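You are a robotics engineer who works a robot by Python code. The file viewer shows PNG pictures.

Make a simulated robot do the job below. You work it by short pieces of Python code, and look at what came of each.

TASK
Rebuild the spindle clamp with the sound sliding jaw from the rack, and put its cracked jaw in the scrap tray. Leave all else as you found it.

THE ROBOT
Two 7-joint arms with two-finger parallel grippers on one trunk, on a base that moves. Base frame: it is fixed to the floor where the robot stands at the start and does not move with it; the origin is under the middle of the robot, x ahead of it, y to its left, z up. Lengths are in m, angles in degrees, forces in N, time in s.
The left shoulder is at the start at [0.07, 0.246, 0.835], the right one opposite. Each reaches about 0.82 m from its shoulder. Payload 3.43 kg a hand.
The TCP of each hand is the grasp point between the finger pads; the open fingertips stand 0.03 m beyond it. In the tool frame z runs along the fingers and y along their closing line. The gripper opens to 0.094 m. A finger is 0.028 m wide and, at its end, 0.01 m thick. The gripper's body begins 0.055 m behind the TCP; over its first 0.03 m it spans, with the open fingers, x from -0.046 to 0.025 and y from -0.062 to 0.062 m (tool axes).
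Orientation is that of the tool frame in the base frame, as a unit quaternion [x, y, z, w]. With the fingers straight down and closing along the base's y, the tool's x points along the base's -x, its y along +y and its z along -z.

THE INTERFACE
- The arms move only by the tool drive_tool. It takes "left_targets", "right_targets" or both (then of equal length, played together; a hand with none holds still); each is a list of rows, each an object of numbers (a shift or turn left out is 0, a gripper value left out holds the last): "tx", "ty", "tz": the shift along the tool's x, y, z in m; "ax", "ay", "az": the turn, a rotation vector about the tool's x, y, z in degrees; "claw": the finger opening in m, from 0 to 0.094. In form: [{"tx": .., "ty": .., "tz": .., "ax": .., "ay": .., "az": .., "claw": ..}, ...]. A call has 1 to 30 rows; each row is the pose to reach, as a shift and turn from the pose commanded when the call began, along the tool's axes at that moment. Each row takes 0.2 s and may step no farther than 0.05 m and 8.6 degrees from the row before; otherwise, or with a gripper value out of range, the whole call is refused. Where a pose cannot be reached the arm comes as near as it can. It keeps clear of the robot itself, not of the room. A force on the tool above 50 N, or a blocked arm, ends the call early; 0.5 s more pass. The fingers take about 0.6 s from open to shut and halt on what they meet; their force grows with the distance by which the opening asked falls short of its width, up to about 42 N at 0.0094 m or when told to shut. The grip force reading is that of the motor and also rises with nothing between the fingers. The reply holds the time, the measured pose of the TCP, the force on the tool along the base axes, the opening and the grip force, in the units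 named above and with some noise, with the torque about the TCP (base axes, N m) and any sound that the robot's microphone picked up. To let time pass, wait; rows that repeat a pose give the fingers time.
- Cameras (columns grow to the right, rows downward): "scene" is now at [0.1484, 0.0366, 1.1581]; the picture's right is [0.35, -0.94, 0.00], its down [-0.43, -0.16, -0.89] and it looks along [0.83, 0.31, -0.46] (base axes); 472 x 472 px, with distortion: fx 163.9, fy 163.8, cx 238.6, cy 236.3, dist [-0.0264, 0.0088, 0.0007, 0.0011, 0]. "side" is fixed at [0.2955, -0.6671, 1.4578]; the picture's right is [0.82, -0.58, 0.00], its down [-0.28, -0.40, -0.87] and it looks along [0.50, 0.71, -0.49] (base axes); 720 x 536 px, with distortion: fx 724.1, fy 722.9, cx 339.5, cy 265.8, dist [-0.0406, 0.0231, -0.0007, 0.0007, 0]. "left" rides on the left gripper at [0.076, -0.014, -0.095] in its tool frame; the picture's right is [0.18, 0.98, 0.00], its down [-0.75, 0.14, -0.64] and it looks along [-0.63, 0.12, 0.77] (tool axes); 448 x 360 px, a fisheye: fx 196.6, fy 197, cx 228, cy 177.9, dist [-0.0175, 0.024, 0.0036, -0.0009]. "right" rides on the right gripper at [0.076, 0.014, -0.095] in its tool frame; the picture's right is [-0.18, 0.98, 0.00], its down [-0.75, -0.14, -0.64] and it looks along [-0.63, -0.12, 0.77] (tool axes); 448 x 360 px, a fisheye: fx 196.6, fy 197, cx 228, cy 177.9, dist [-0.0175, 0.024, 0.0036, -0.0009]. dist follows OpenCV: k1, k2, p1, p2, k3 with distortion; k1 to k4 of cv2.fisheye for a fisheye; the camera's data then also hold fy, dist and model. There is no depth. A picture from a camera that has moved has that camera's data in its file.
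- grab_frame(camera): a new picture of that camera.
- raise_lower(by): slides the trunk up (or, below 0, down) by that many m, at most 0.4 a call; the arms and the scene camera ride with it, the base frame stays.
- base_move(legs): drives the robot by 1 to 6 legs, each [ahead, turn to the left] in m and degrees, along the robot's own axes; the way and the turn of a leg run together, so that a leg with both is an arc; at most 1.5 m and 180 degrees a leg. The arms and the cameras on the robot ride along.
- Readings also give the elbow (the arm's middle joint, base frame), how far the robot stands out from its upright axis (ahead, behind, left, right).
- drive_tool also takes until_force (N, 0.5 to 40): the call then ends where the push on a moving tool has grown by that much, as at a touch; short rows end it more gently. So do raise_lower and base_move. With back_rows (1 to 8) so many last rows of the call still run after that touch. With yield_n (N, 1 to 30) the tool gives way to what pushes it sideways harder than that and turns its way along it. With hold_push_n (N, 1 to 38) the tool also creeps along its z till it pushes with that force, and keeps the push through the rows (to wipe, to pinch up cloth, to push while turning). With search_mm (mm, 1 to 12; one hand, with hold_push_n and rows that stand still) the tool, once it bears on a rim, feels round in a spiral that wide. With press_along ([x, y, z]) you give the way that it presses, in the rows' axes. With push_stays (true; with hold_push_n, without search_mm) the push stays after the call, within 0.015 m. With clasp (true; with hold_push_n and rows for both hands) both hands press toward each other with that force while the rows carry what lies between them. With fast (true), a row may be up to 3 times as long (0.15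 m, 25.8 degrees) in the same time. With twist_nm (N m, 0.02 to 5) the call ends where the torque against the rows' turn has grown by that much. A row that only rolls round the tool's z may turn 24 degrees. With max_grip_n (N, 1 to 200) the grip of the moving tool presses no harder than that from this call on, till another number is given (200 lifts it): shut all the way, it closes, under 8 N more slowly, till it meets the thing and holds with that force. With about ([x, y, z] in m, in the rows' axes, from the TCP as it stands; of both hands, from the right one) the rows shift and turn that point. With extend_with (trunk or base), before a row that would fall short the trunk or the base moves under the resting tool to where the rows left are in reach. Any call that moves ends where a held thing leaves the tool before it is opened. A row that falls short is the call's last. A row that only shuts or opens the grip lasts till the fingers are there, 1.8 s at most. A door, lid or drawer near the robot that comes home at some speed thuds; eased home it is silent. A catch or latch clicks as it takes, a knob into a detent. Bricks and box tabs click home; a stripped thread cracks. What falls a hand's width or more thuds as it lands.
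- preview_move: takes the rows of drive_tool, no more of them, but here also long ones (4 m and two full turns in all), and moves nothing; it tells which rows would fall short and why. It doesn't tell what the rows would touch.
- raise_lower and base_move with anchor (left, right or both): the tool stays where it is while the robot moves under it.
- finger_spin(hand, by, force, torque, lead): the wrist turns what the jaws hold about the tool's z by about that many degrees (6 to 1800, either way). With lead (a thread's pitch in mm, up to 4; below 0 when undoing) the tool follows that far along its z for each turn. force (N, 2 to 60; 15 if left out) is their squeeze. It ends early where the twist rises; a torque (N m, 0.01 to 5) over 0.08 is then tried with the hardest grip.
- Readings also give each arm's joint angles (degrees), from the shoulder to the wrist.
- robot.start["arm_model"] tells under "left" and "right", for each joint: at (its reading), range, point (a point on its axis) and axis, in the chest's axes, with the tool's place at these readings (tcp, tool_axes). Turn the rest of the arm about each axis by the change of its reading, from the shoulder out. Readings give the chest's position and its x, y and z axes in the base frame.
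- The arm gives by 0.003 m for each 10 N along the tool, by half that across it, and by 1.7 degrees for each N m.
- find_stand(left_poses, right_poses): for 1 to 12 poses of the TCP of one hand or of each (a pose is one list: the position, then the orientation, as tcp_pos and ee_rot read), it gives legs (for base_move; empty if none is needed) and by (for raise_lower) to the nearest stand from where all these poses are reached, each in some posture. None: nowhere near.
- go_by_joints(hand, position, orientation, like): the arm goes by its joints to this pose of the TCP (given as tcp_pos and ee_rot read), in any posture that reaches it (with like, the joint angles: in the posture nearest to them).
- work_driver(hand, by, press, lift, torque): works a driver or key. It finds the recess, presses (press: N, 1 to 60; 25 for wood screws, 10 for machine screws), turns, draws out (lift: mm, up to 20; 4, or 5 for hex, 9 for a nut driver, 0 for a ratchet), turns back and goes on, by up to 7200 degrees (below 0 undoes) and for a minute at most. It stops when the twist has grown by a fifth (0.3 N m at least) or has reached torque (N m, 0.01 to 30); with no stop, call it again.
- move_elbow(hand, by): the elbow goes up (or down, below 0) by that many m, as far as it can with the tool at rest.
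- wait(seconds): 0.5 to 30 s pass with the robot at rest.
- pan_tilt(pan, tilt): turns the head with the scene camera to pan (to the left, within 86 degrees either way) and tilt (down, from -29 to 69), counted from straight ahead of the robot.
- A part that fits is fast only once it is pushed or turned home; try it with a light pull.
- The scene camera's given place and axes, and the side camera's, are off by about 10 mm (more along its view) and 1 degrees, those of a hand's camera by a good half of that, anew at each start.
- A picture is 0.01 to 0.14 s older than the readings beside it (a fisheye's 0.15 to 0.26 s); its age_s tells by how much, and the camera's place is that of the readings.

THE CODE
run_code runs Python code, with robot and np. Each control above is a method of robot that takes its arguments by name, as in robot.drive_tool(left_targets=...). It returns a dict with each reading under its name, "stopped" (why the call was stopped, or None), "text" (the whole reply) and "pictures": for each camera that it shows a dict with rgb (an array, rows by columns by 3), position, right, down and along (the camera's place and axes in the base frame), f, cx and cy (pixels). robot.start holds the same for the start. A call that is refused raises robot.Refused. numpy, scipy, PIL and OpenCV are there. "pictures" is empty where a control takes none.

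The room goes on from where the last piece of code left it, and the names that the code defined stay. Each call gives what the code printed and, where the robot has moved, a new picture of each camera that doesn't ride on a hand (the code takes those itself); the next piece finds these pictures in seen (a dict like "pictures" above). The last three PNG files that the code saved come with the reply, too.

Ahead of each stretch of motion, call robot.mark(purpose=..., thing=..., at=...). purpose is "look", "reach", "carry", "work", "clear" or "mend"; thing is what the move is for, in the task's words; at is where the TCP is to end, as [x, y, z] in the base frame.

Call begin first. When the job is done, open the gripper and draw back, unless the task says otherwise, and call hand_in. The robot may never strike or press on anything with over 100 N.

Request:
begin()

```text
The code runs in /workdir/runs/start0.
t: 0.0
left_tcp_pos: [0.4458, 0.385, 1.0851]
left_ee_rot: [0.001, 1.0, 0.0, -0.001]
left_wrist_force: [-0.5, 0.8, -0.8]
left_moment: [0.01, -0.01, 0.0]
left_grip_width: 0.0941
left_grasp_force: 0.1
left_joint angles: [164.8, 5.9, -18.3, 48.4, 65.1, -154.8, 46.4]
left_elbow: [0.1735, 0.2842, 1.1029]
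right_tcp_pos: [0.3557, -0.0486, 1.0445]
right_ee_rot: [-0.002, 1.0, 0.0, 0.0]
right_wrist_force: [0.3, 0.3, -0.1]
right_moment: [-0.02, 0.0, 0.03]
right_grip_width: 0.0942
right_grasp_force: 0.0
right_joint angles: [169.6, 10.8, 53.2, 75.9, 34.5, -134.4, 98.0]
right_elbow: [0.1418, -0.2769, 1.1141]
trunk travel left (down, up): [-0.415, 0.425]
robot x, y, heading: [-0.0018, 0.0018, 0.0]
stands out: [0.505, 0.272, 0.445, 0.355]
chest position: [0.0004, -0.0001, 0.8347]
chest axes: [[1.0, 0.0, -0.0001], [0.0, 1.0, -0.0001], [0.0001, 0.0001, 1.0]]
head pan, tilt: [20.4, 27.3]
at 0 s; pictures: scene, side
```

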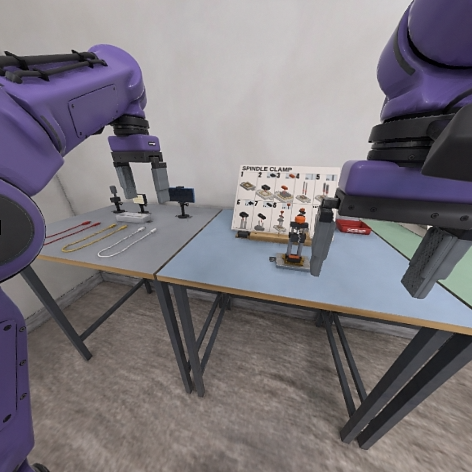

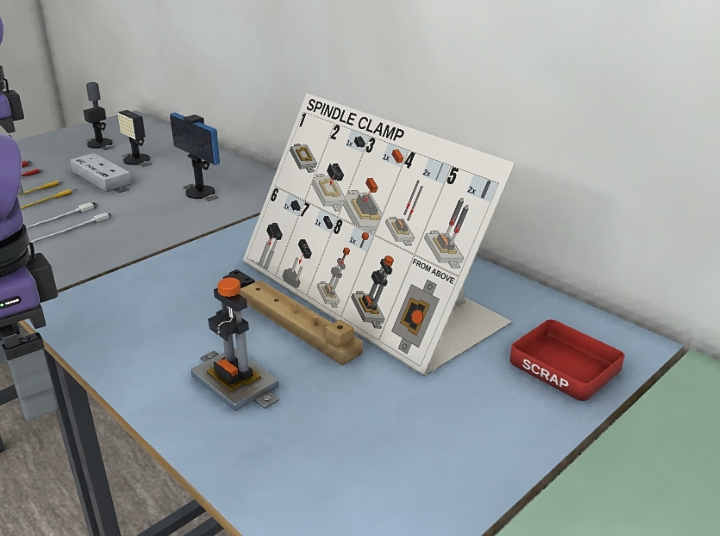

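```python
import cv2, os
from PIL import Image
print(robot.start.keys())
P=robot.start['pictures']
for k,v in P.items():
    print(k,{a:(b if a!='rgb' else b.shape) for a,b in v.items()})
def up(rgb,box,s,name):
    x0,y0,x1,y1=box
    im=Image.fromarray(np.asarray(rgb).astype(np.uint8)).crop(box).resize((int((x1-x0)*s),int((y1-y0)*s)),Image.BICUBIC)
    im.save(name); return im
up(P['side']['rgb'],(230,80,530,390),4,'a.png')
up(P['side']['rgb'],(170,250,380,420),6,'b.png')
L=robot.grab_frame(camera='left'); R=robot.grab_frame(camera='right')
print(L.keys())
im=np.hstack([L['pictures']['left']['rgb'],R['pictures']['right']['rgb']])
Image.fromarray(im).resize((1792,720),Image.BICUBIC).save('c.png')
print(robot.start['arm_model'])
```

```text
dict_keys(['stopped', 'text', 't', 'left_tcp_pos', 'left_ee_rot', 'left_wrist_force', 'left_moment', 'left_grip_width', 'left_grasp_force', 'left_joint angles', 'left_elbow', 'right_tcp_pos', 'right_ee_rot', 'right_wrist_force', 'right_moment', 'right_grip_width', 'right_grasp_force', 'right_joint angles', 'right_elbow', 'trunk travel left (down, up)', 'robot x, y, heading', 'stands out', 'chest position', 'chest axes', 'head pan, tilt', 'pictures', 'arm_model'])
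scene {'position': array([0.1484, 0.0366, 1.1581]), 'right': array([ 0.348 , -0.9375,  0.    ]), 'down': array([-0.4301, -0.1597, -0.8886]), 'along': array([ 0.833 ,  0.3092, -0.4587]), 'f': 163.9, 'cx': 238.6, 'cy': 236.3, 'fy': 163.8, 'dist': array([-0.0264,  0.0088,  0.0007,  0.0011,  0.    ]), 'model': 'radial', 'age_s': 0.041, 'rgb': (472, 472, 3)}
right {'position': array([ 0.2784, -0.0343,  1.1403]), 'right': array([ 1.826e-01,  9.832e-01, -8.000e-04]), 'down': array([ 0.7534, -0.1394,  0.6426]), 'along': array([ 0.6317, -0.1179, -0.7662]), 'f': 196.6, 'cx': 228.0, 'cy': 177.9, 'fy': 197.0, 'dist': array([-0.0175,  0.024 ,  0.0036, -0.0009]), 'model': 'fisheye', 'age_s': 0.161, 'rgb': (360, 448, 3)}
left {'position': array([0.3674, 0.3678, 1.1782]), 'right': array([-1.838e-01,  9.830e-01, -2.000e-04]), 'down': array([0.7532, 0.1409, 0.6424]), 'along': array([ 0.6315,  0.1179, -0.7664]), 'f': 196.6, 'cx': 228.0, 'cy': 177.9, 'fy': 197.0, 'dist': array([-0.0175,  0.024 ,  0.0036, -0.0009]), 'model': 'fisheye', 'age_s': 0.229, 'rgb': (360, 448, 3)}
side {'position': array([ 0.2955, -0.6671,  1.4578]), 'right': array([ 0.8171, -0.5764,  0.    ]), 'down': array([-0.284 , -0.4025, -0.8703]), 'along': array([ 0.5017,  0.7111, -0.4926]), 'f': 724.1, 'cx': 339.5, 'cy': 265.8, 'fy': 722.9, 'dist': array([-0.0406,  0.0231, -0.0007,  0.0007,  0.    ]), 'model': 'radial', 'age_s': 0.085, 'rgb': (536, 720, 3)}
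dict_keys(['stopped', 'text', 'taken', 'pictures'])
{'left': {'at': [164.84, 5.93, -18.29, 48.35, 65.12, -154.82, 46.37], 'range': [[-66.0, 170.0], [-23.0, 147.0], [-147.0, 147.0], [2.0, 144.0], [-164.0, 164.0], [-164.0, 164.0], [-172.0, 172.0]], 'point': [[0.0699, 0.177, 0.0001], [0.0699, 0.2462, 0.0001], [0.0925, 0.2552, 0.0835], [0.1721, 0.2854, 0.2698], [0.2511, 0.3138, 0.3425], [0.4447, 0.3825, 0.4401], [0.4448, 0.3825, 0.3851]], 'axis': [[0.0, -1.0, -0.0001], [-0.9652, 0.0, 0.2614], [-0.26, -0.1033, -0.9601], [-0.3286, 0.9444, -0.0126], [-0.8513, -0.302, -0.4291], [-0.6274, -0.5974, 0.4995], [-0.0007, -0.0005, 1.0]], 'slides': [False, False, False, False, False, False, False], 'tcp': [0.4449, 0.3826, 0.2501], 'tool_axes': [[-1.0, 0.0004, -0.0007], [0.0004, 1.0, 0.0004], [0.0007, 0.0005, -1.0]]}, 'right': {'at': [169.6, 10.83, 53.15, 75.85, 34.52, -134.35, 98.0], 'range': [[-66.0, 170.0], [-23.0, 147.0], [-147.0, 147.0], [2.0, 144.0], [-164.0, 164.0], [-164.0, 164.0], [-172.0, 172.0]], 'point': [[0.0699, -0.1771, 0.0001], [0.0699, -0.2464, 0.0001], [0.0853, -0.2627, 0.084], [0.1395, -0.2775, 0.2809], [0.2088, -0.212, 0.3378], [0.3547, -0.0491, 0.4003], [0.3548, -0.049, 0.3453]], 'axis': [[0.0, -1.0, -0.0001], [0.9836, 0.0, -0.1804], [0.1772, -0.188, 0.966], [-0.7667, 0.589, 0.2553], [0.6416, 0.7161, 0.2748], [0.8577, 0.1217, -0.4996], [0.0006, 0.0005, -1.0]], 'slides': [False, False, False, False, False, False, False], 'tcp': [0.3548, -0.049, 0.2103], 'tool_axes': [[-1.0, -0.0011, -0.0006], [-0.0011, 1.0, 0.0005], [0.0006, 0.0005, -1.0]]}}
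at 0 s; pictures: a.png, b.png, c.png
```

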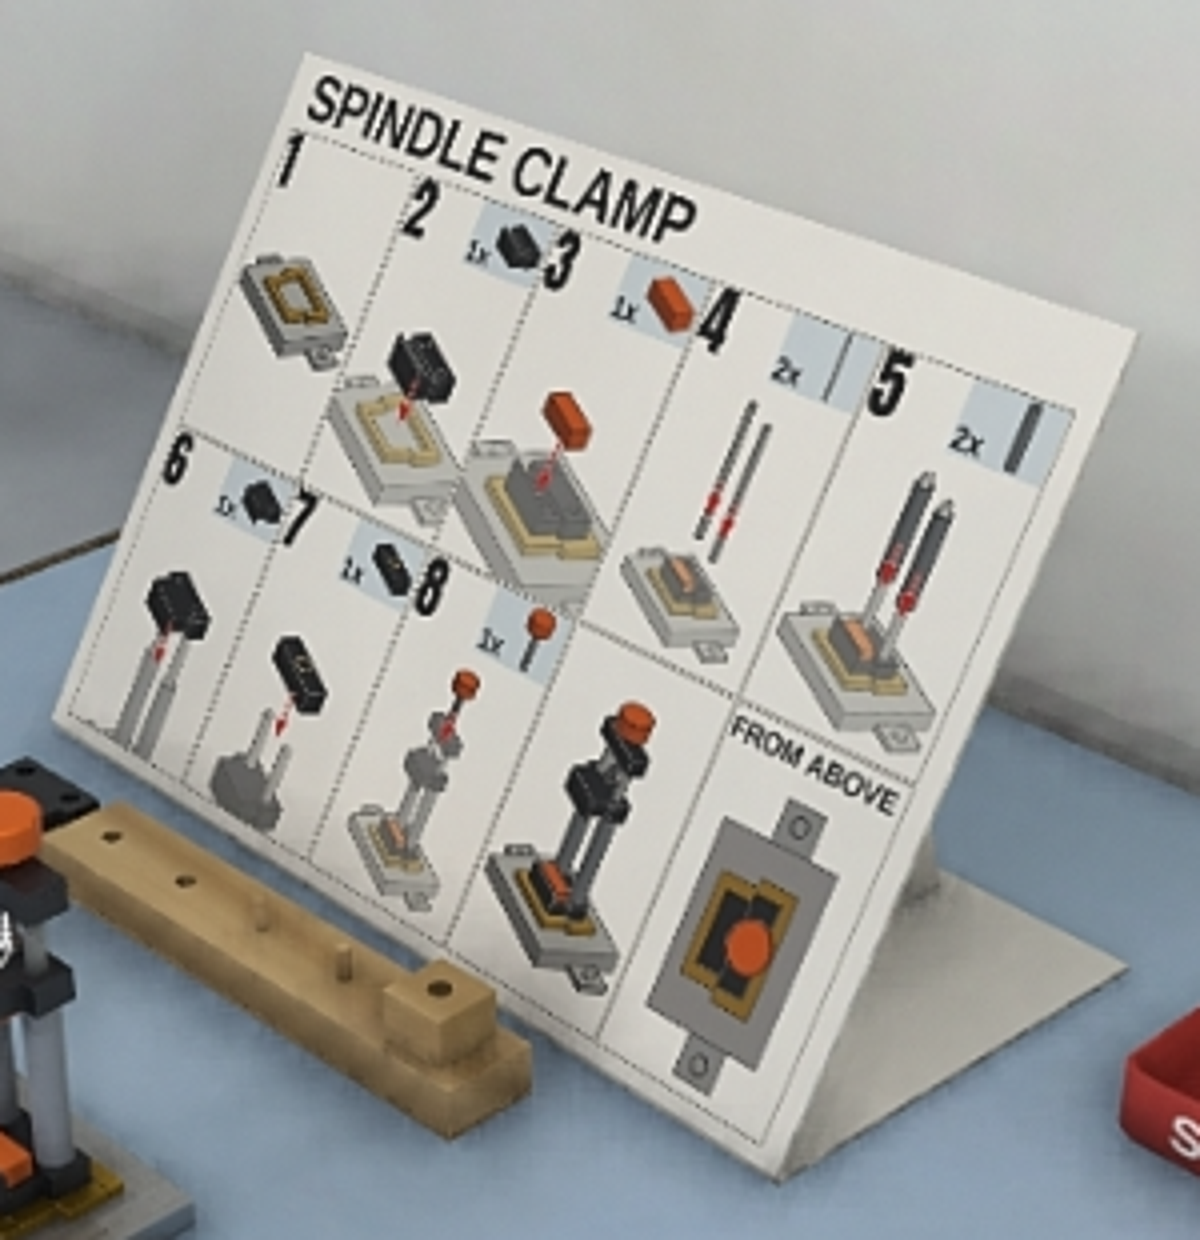

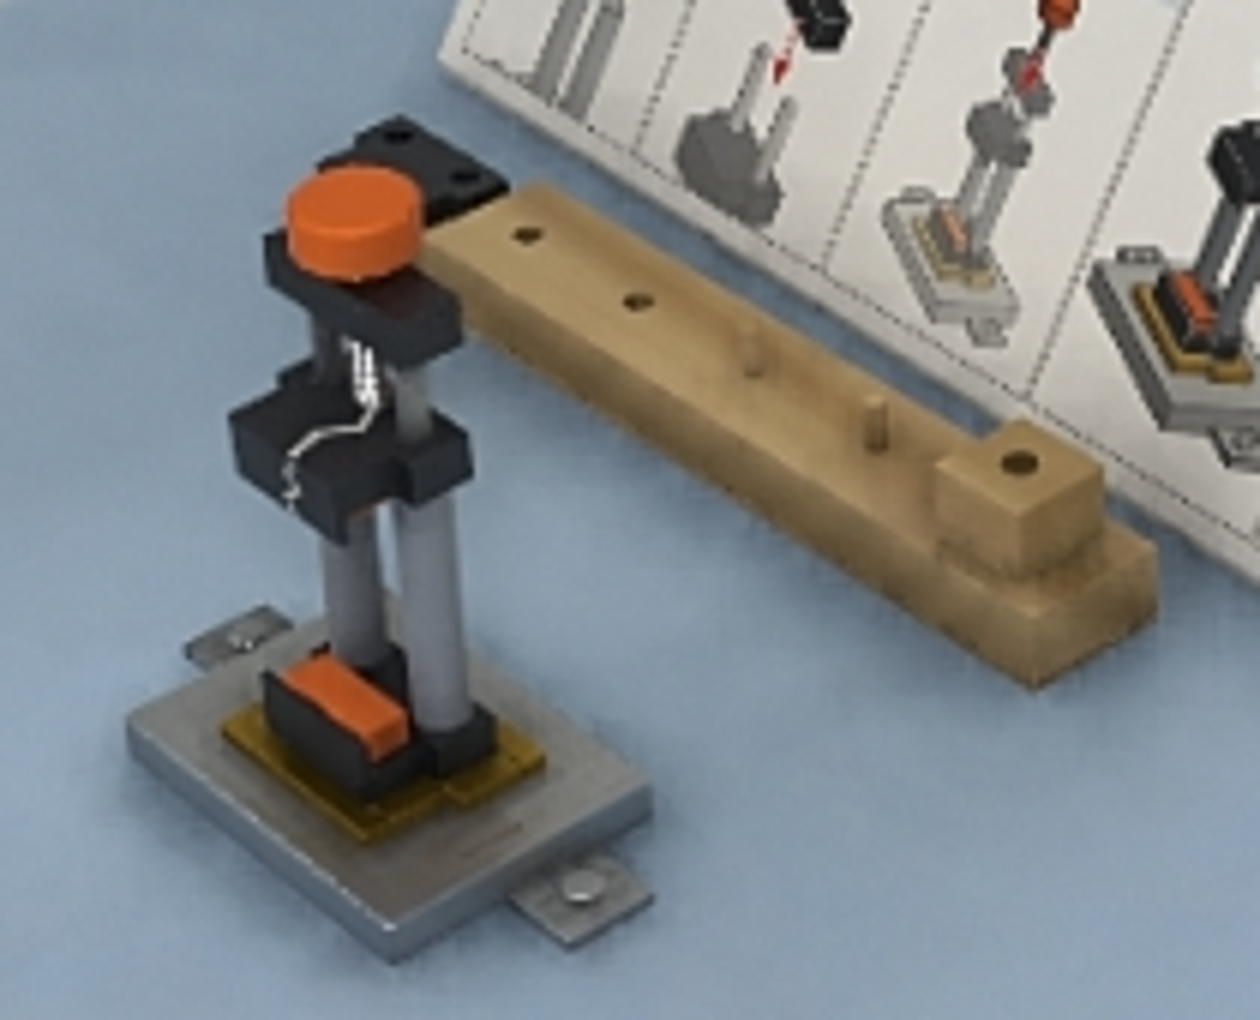

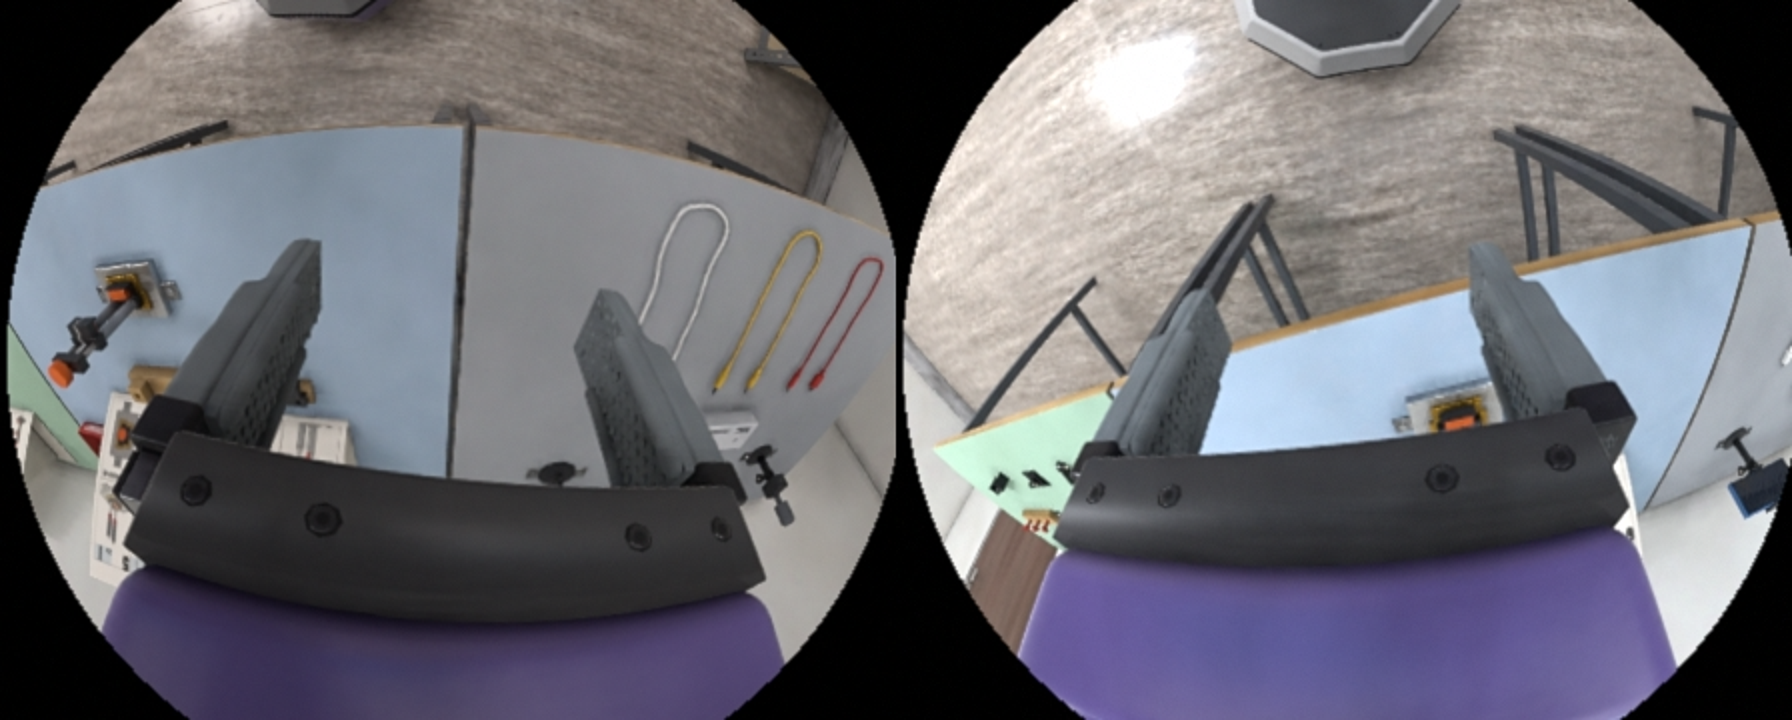

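```python
from scipy.spatial.transform import Rotation as Rot
def grab(cam,n=1):
    ims=[]
    for i in range(n):
        p=robot.grab_frame(camera=cam)['pictures'][cam]; ims.append(np.asarray(p['rgb']).astype(float))
    p=dict(p); p['rgb']=np.clip(np.mean(ims,0),0,255).astype(np.uint8); return p
def Kof(p): return np.array([[p['f'],0,p['cx']],[0,p['fy'],p['cy']],[0,0,1.]])
def Rc(p):
    M=np.array([p['right'],p['down'],p['along']]).T
    u,s,vt=np.linalg.svd(M); return u@vt
def ray(p,uv):
    pts=np.array(uv,float).reshape(1,1,2)
    if p['model']=='fisheye': n=cv2.fisheye.undistortPoints(pts,Kof(p),np.array(p['dist'],float))[0,0]
    else: n=cv2.undistortPoints(pts,Kof(p),np.array(p['dist'],float))[0,0]
    d=Rc(p)@np.array([n[0],n[1],1.]); return np.array(p['position'],float),d/np.linalg.norm(d)
def proj(p,X):
    X=np.array(X,float).reshape(-1,3); c=(X-np.array(p['position']))@Rc(p)
    if p['model']=='fisheye':
        r=np.hypot(c[:,0],c[:,1]); th=np.arctan2(r,c[:,2]); k=p['dist']
        td=th*(1+k[0]*th**2+k[1]*th**4+k[2]*th**6+k[3]*th**8)
        s=td/np.maximum(r,1e-12)
        return np.stack([p['f']*c[:,0]*s+p['cx'],p['fy']*c[:,1]*s+p['cy']],1)
    return cv2.projectPoints(c,np.zeros(3),np.zeros(3),Kof(p),np.array(p['dist'],float))[0][:,0]
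def atz(p,uv,z):
    o,d=ray(p,uv); return o+d*(z-o[2])/d[2]
def tri(obs):
    A=np.zeros((3,3));b=np.zeros(3);rs=[ray(p,uv) for p,uv in obs]
    for o,d in rs:
        M=np.eye(3)-np.outer(d,d);A+=M;b+=M@o
    X=np.linalg.solve(A,b)
    return X,[round(float(np.linalg.norm(np.cross(X-o,d))),4) for o,d in rs]
def zoom(p,box,s,name,grid=10,gamma=1.0,marks=None):
    x0,y0,x1,y1=box
    rgb=np.asarray(p['rgb'])
    M=np.array([[s,0,(-x0+0.5)*s-0.5],[0,s,(-y0+0.5)*s-0.5]],float)
    im=cv2.warpAffine(rgb,M,(int((x1-x0)*s),int((y1-y0)*s)),flags=cv2.INTER_CUBIC)
    if gamma!=1: im=(255*(im/255.)**gamma).astype(np.uint8)
    im=np.ascontiguousarray(im)
    if grid:
        for x in range((x0//grid+1)*grid,x1,grid):
            X=int(round((x-x0+0.5)*s-0.5)); cv2.line(im,(X,0),(X,8),(255,255,0),1); cv2.putText(im,str(x),(X-12,20),0,0.38,(255,255,0),1)
        for y in range((y0//grid+1)*grid,y1,grid):
            Y=int(round((y-y0+0.5)*s-0.5)); cv2.line(im,(0,Y),(8,Y),(255,255,0),1); cv2.putText(im,str(y),(10,Y+4),0,0.38,(255,255,0),1)
    if marks is not None:
        for u,v in marks:
            cv2.drawMarker(im,(int(round((u-x0+0.5)*s-0.5)),int(round((v-y0+0.5)*s-0.5))),(0,255,0),cv2.MARKER_CROSS,7,1)
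    if name: Image.fromarray(im).save(name)
    return im
S0=grab('side',12); C0=grab('scene',12); L0=grab('left',8); R0=grab('right',8)
zoom(S0,(240,200,400,345),8,'a.png',gamma=0.7)
zoom(S0,(180,260,300,415),8,'b.png',gamma=0.6)
zoom(C0,(225,155,385,285),8,'c.png',gamma=0.8)
```

```text
at 0 s; pictures: a.png, b.png, c.png
```

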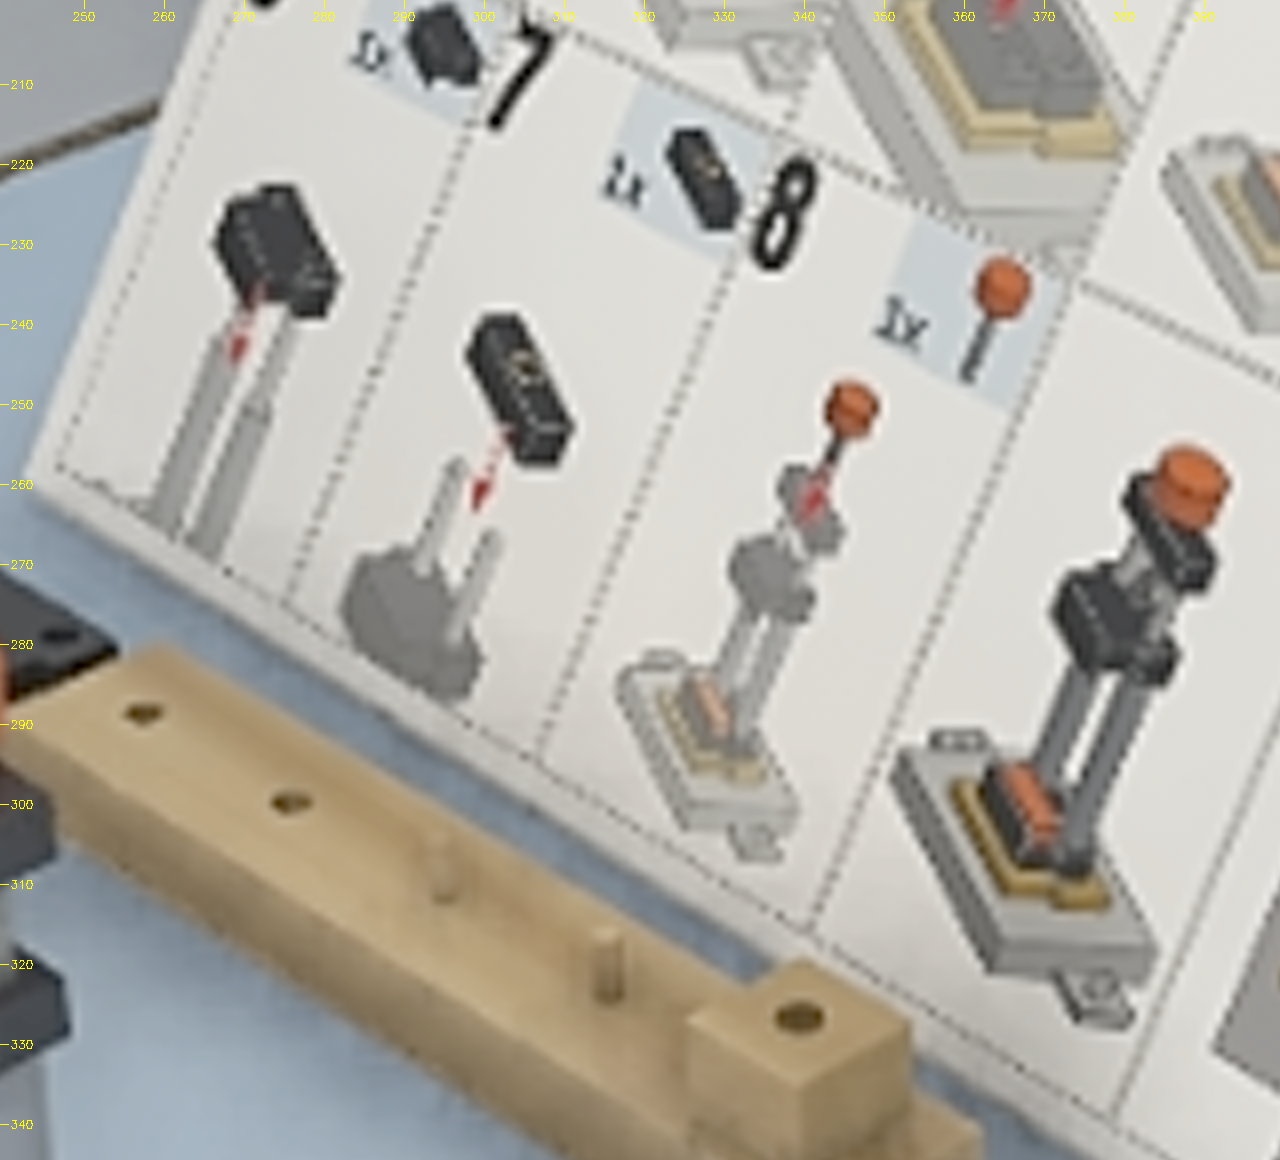

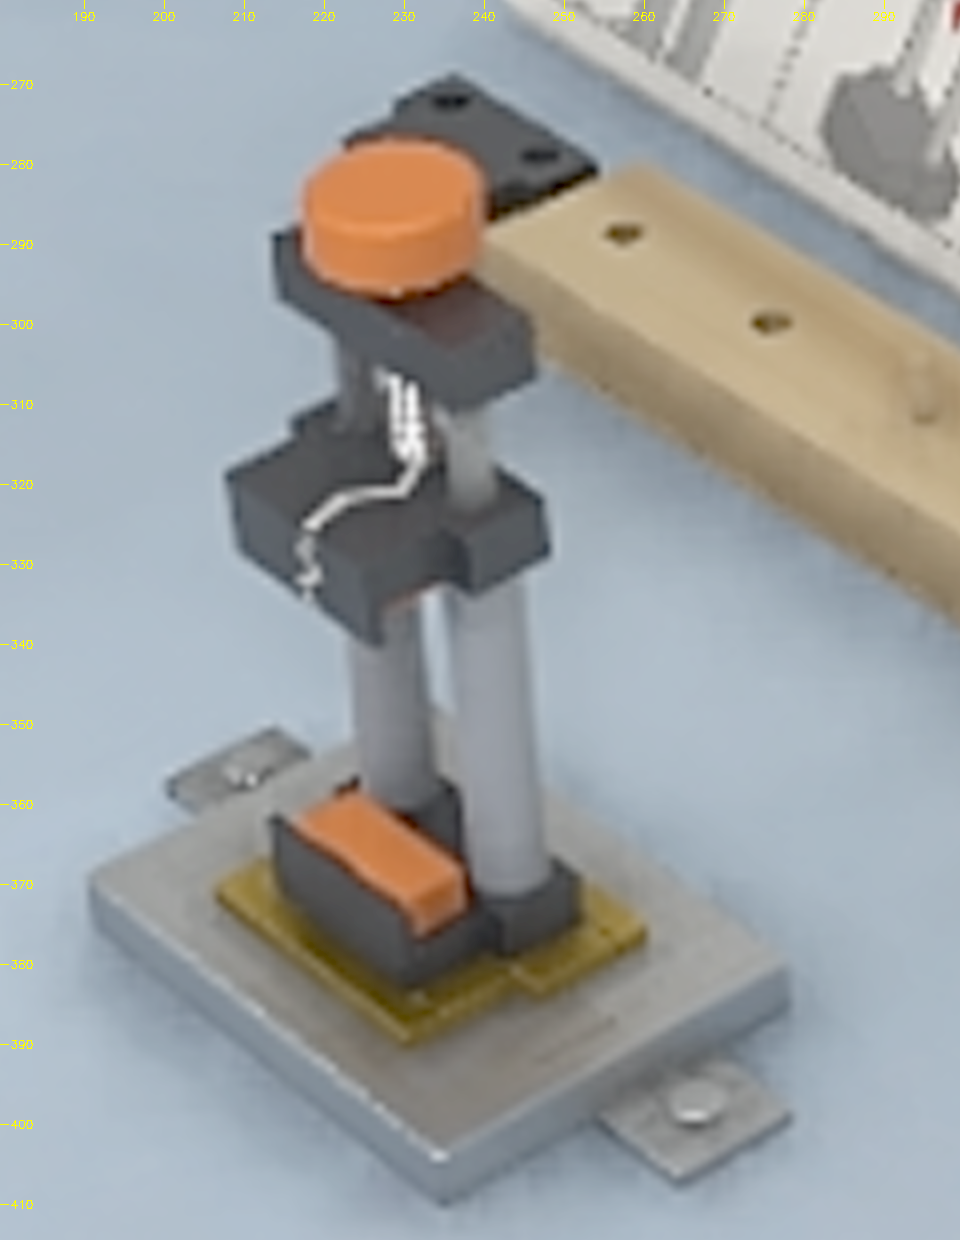

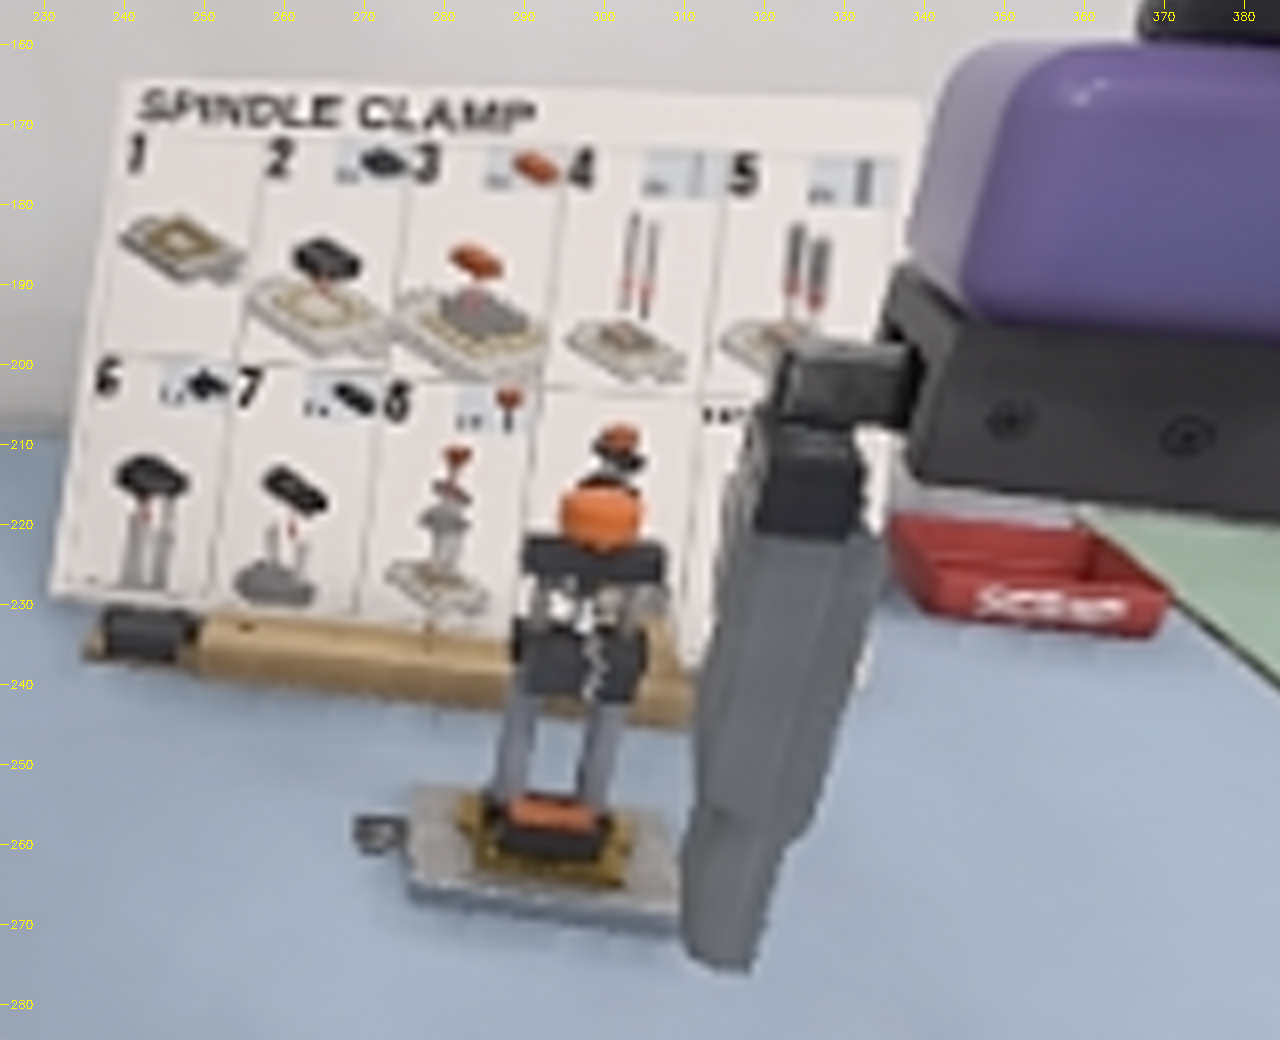

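```python
zoom(L0,(10,115,170,215),8,'a.png',gamma=0.7)
zoom(R0,(230,170,330,230),12,'b.png',gamma=0.7)
print('knob top',tri([(S0,(228.7,282.3)),(C0,(299.8,217))]))
print('plate fl',tri([(S0,(190.8,369.7)),(C0,(275.8,264.3))]))
print('tab bolt left',tri([(S0,(210,356)),(C0,(272.3,258.3))]))
print('rack hole1',tri([(S0,(257.3,288.6)),(C0,(255.3,232.9))]))
print('sheet TL',tri([(S0,(306,93)),(C0,(240,164.5))]))
print('sheet TR',tri([(S0,(514,163)),(C0,(340,167))]))
print('sheet BL',tri([(S0,(243,260.5)),(C0,(231,229))]))
zoom(S0,(260,85,520,300),5,'c.png',gamma=0.9)
```

```text
knob top (array([0.62047644, 0.02856394, 0.99957297]), [0.0063, 0.0063])
plate fl (array([0.57371951, 0.07418728, 0.85640748]), [0.0072, 0.0072])
tab bolt left (array([0.61016252, 0.09123764, 0.85190207]), [0.0082, 0.0082])
rack hole1 (array([0.74104172, 0.18570291, 0.86851731]), [0.0077, 0.0077])
sheet TL (array([0.92798351, 0.32188922, 1.11359472]), [0.007, 0.007])
sheet TR (array([ 0.96721356, -0.09805634,  1.11443684]), [0.0088, 0.0088])
sheet BL (array([0.78382532, 0.31229698, 0.8472039 ]), [0.0076, 0.0076])
at 0 s; pictures: a.png, b.png, c.png
```

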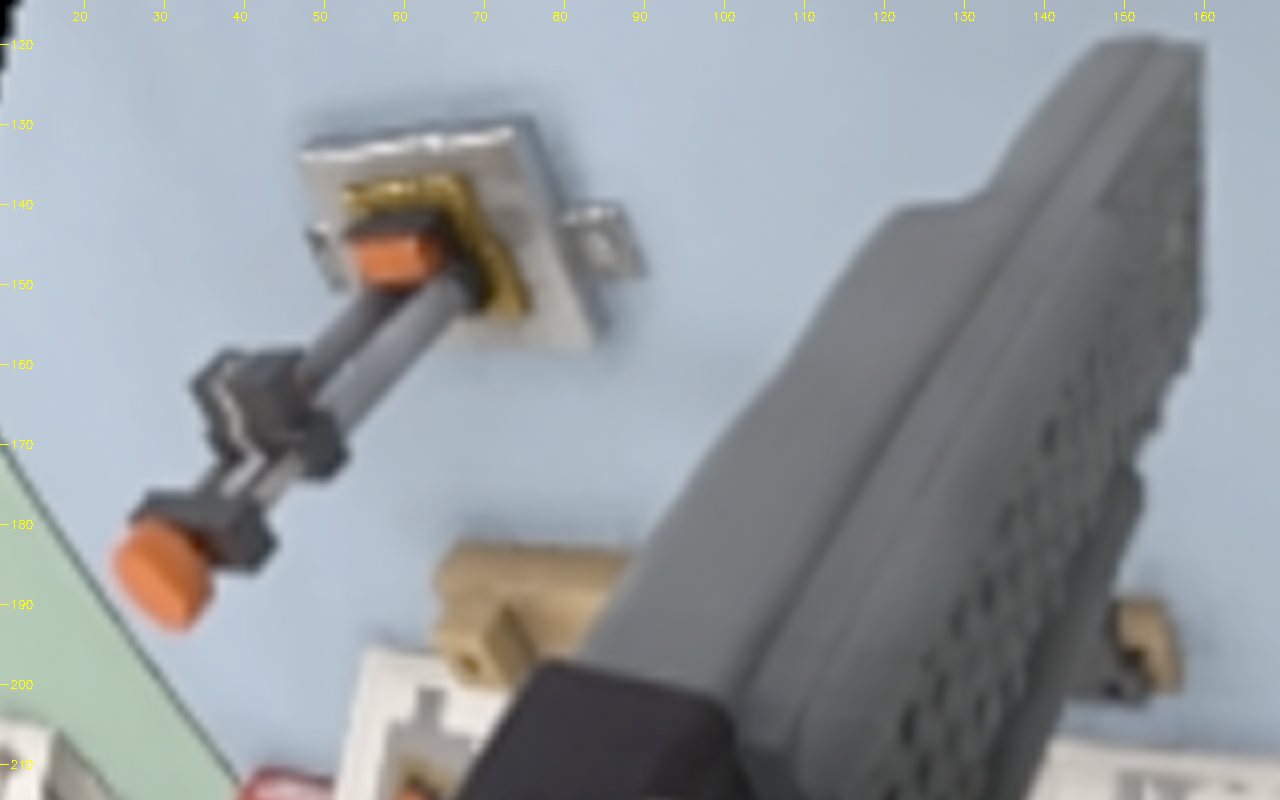

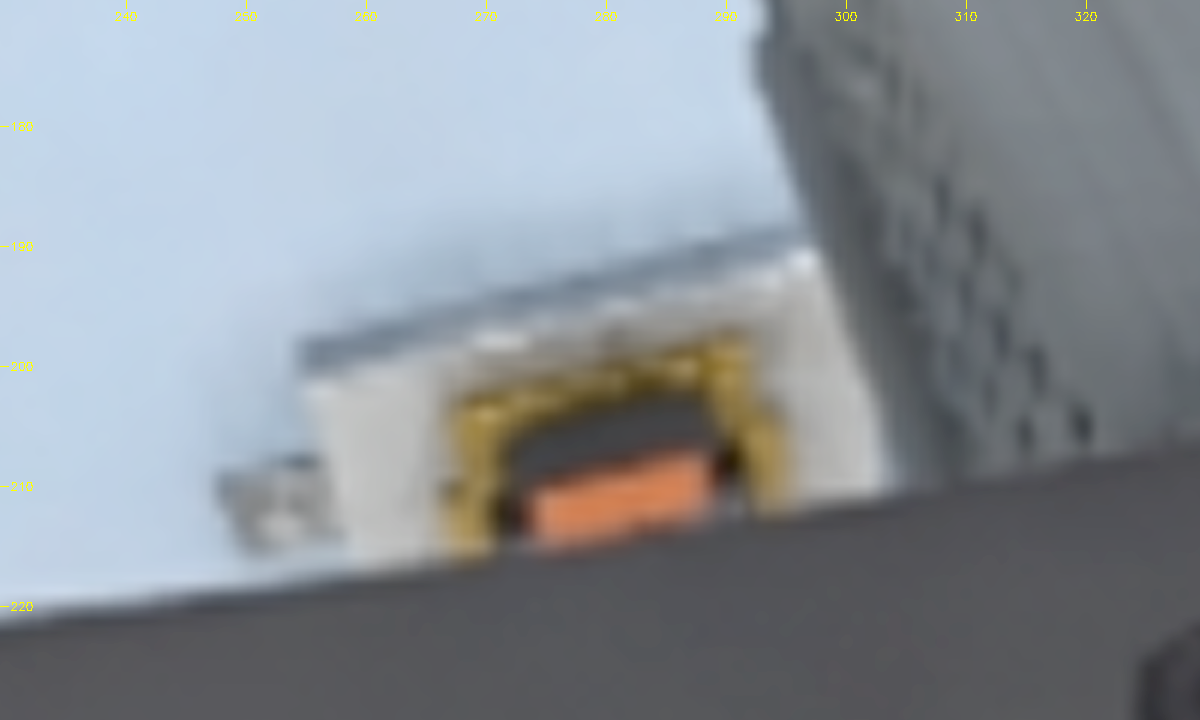

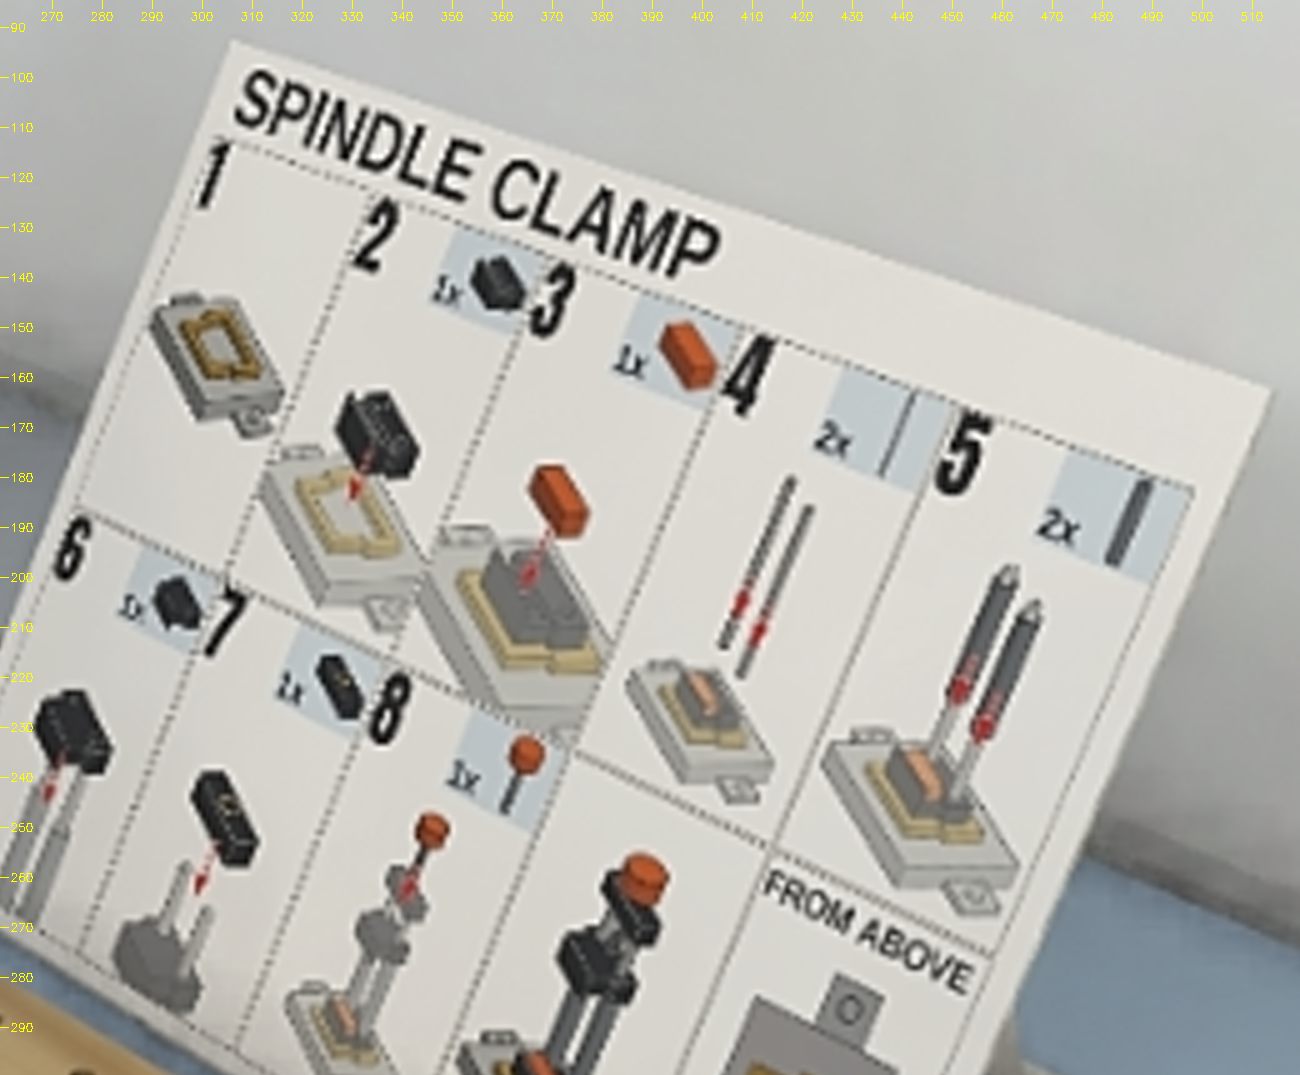

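```python
zoom(R0,(80,105,380,260),5,'a.png',gamma=0.7)
zoom(L0,(60,105,380,260),5,'b.png',gamma=0.7)
a=zoom(S0,(0,280,90,440),6,None,gamma=0.8)
b=zoom(C0,(295,180,472,340),6,None,gamma=0.8)
Image.fromarray(np.hstack([a,b])).save('c.png')
def T_of(r,h): return np.array(r[h+'_tcp_pos'],float),Rot.from_quat(r[h+'_ee_rot'])
for h,p in (('right',R0),('left',L0)):
    t,R=T_of(robot.start,h)
    pts=np.array([[x,y,0.03] for y in(-0.047,0.047) for x in (-0.014,0,0.014)])
    W=t+R.apply(pts)
    print(h,proj(p,W).round(1).tolist())
    print(' side',proj(S0,W).round(1).tolist())
    print(' scene',proj(C0,W).round(1).tolist())
```

```text
right [[176.4, 173.9], [170.6, 160.5], [164.5, 145.9], [289.6, 156.7], [289.5, 141.6], [289.1, 124.9]]
 side [[48.2, 411.5], [32.8, 417.3], [17.0, 423.2], [21.2, 361.0], [7.0, 365.8], [-7.5, 370.7]]
 scene [[393.6, 277.6], [398.7, 284.9], [404.5, 293.1], [315.8, 262.7], [316.3, 268.4], [316.8, 274.7]]
left [[169.1, 160.3], [169.3, 145.1], [169.8, 128.4], [283.0, 177.4], [289.0, 164.2], [295.3, 149.7]]
 side [[18.3, 193.2], [7.9, 195.5], [-2.7, 197.9], [2.3, 172.2], [-7.6, 174.3], [-17.6, 176.4]]
 scene [[167.7, 199.5], [163.6, 201.0], [159.2, 202.5], [139.6, 196.5], [135.0, 197.8], [130.2, 199.1]]
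at 0 s; pictures: a.png, b.png, c.png
```

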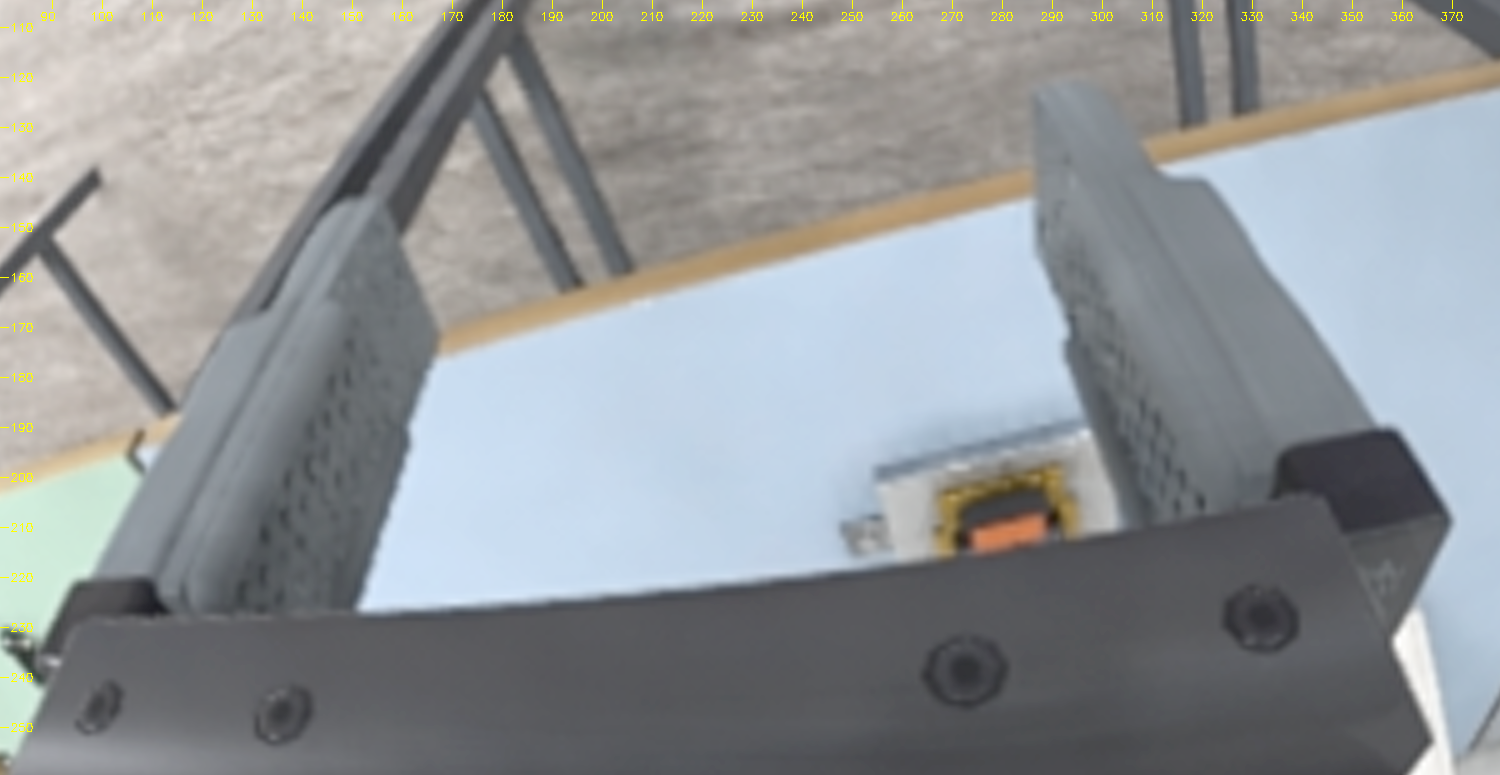

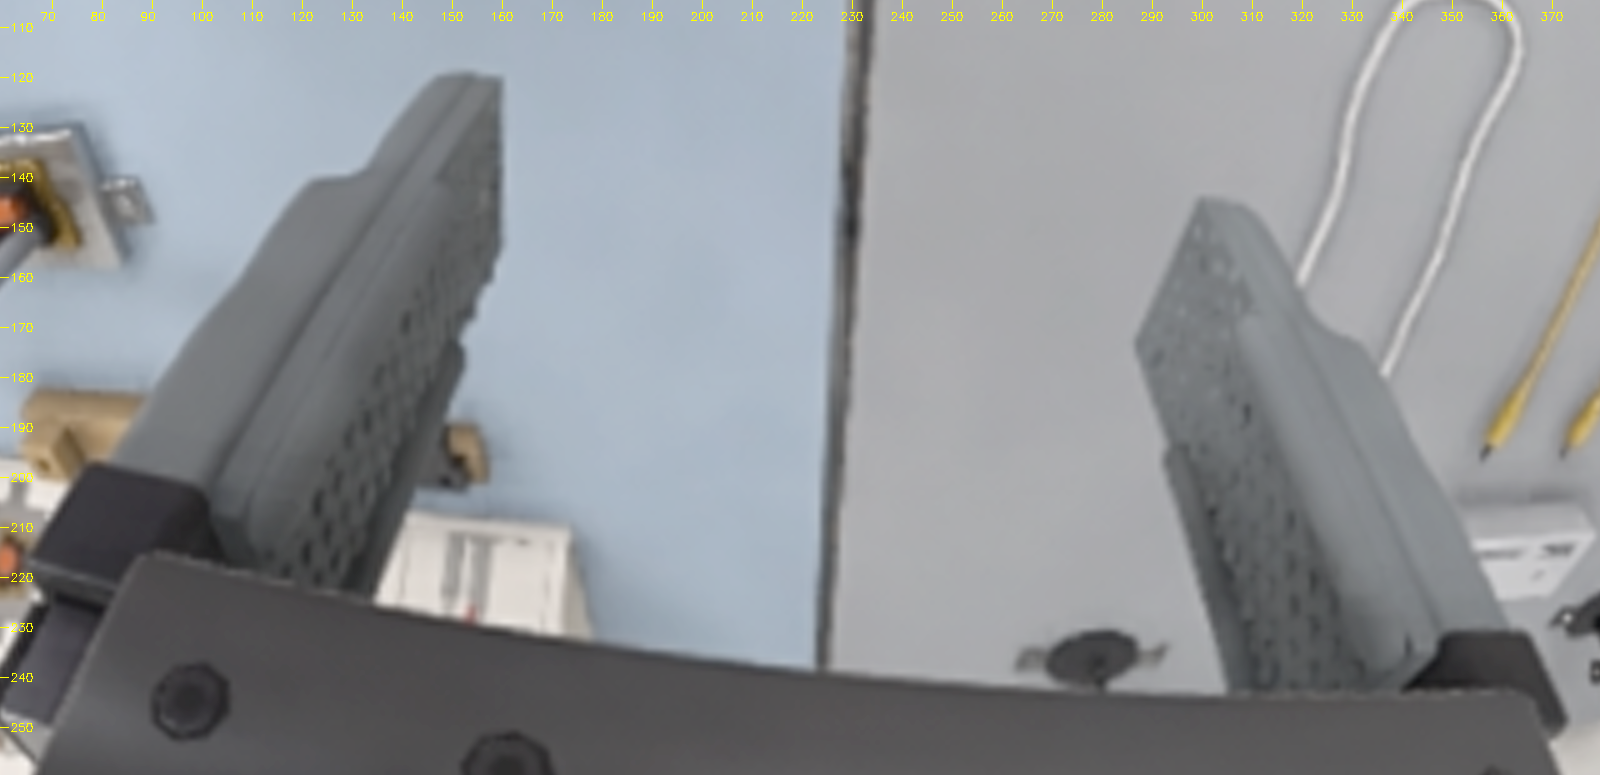

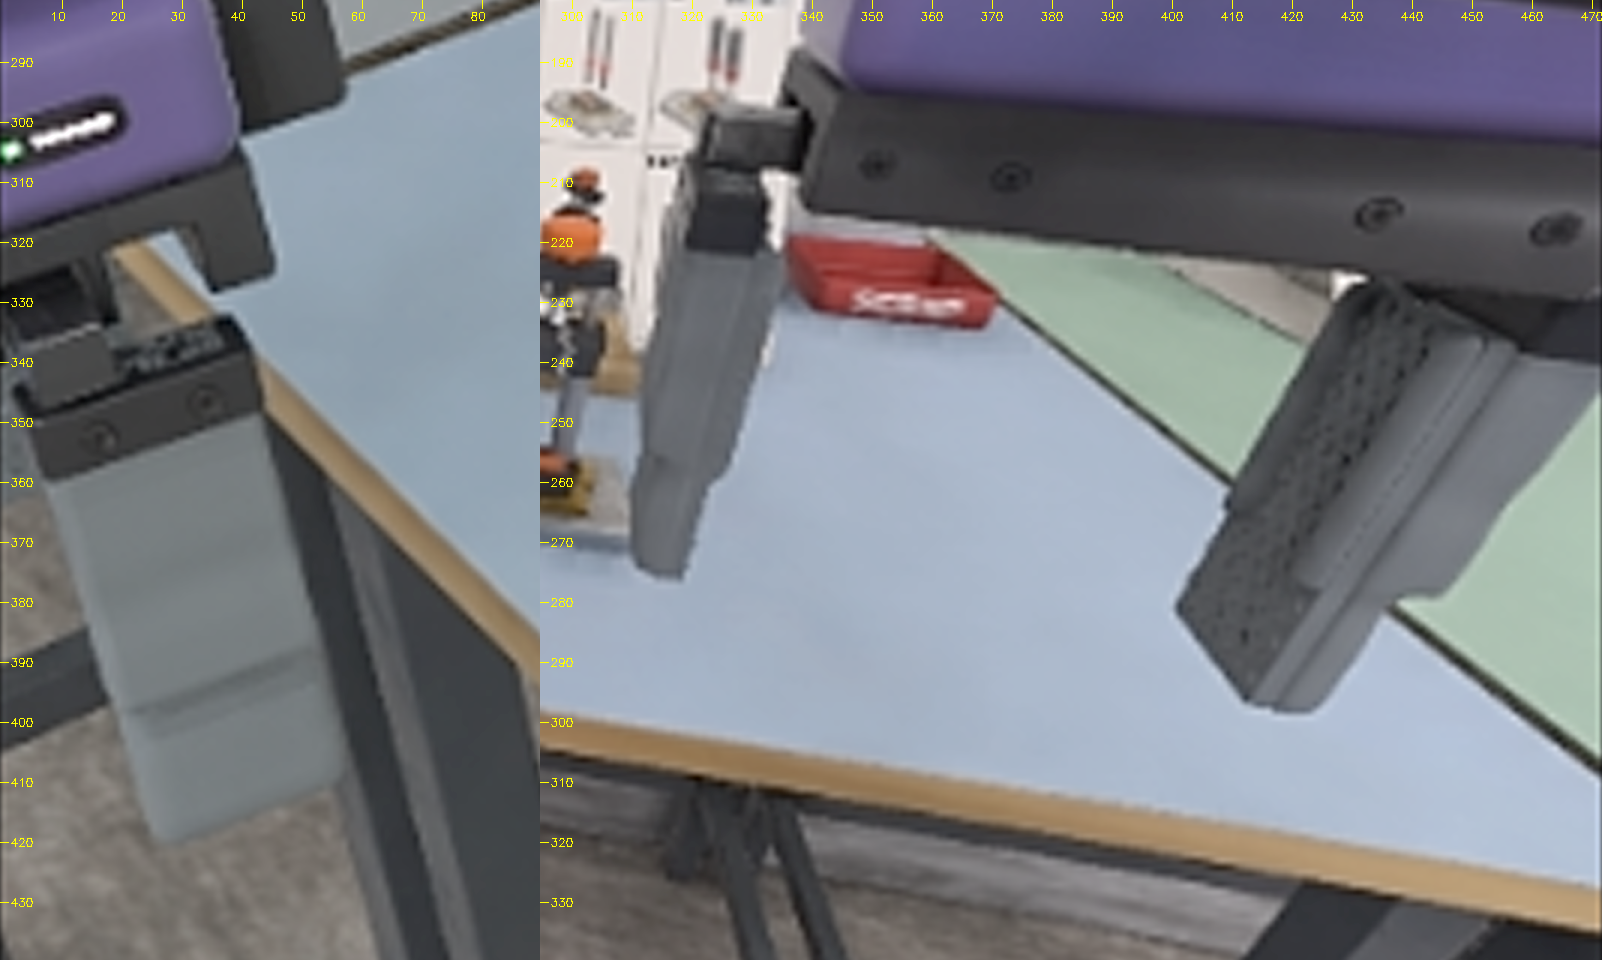

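```python
a=zoom(C0,(140,260,180,295),12,None,grid=5)
b=zoom(L0,(212,45,252,80),12,None,grid=5)
c=zoom(R0,(405,92,445,127),12,None,grid=5)
a2=zoom(C0,(100,155,140,190),12,None,grid=5,gamma=.7)
b2=zoom(C0,(125,180,180,215),12,None,grid=5,gamma=.7)[:,:660]
c2=zoom(S0,(180,190,205,225),12,None,grid=5)
Image.fromarray(np.vstack([np.hstack([a,b,c]),np.hstack([a2,b2,c2])])).save('a.png')
a=zoom(S0,(490,305,640,410),7,None,grid=10)
b=zoom(S0,(240,270,390,375),7,None,grid=10)
Image.fromarray(np.vstack([a,b])).save('b.png')
a=zoom(L0,(60,215,400,290),4.5,None,gamma=.6)
b=zoom(R0,(60,195,400,270),4.5,None,gamma=.6)
Image.fromarray(np.vstack([a,b])).save('c.png')
for i in range(4):
    p=robot.grab_frame(camera='right'); print(p['pictures']['right']['position'],p['pictures']['right']['along'],p['taken'])
print(p['text'])
```

```text
[ 0.2784 -0.0343  1.1403] [ 0.6317 -0.1179 -0.7662] 
[ 0.2784 -0.0343  1.1403] [ 0.6317 -0.1179 -0.7662] 
[ 0.2784 -0.0343  1.1403] [ 0.6317 -0.1179 -0.7662] 
[ 0.2784 -0.0343  1.1403] [ 0.6317 -0.1179 -0.7662] 
taken
at 0 s; pictures: a.png, b.png, c.png
```

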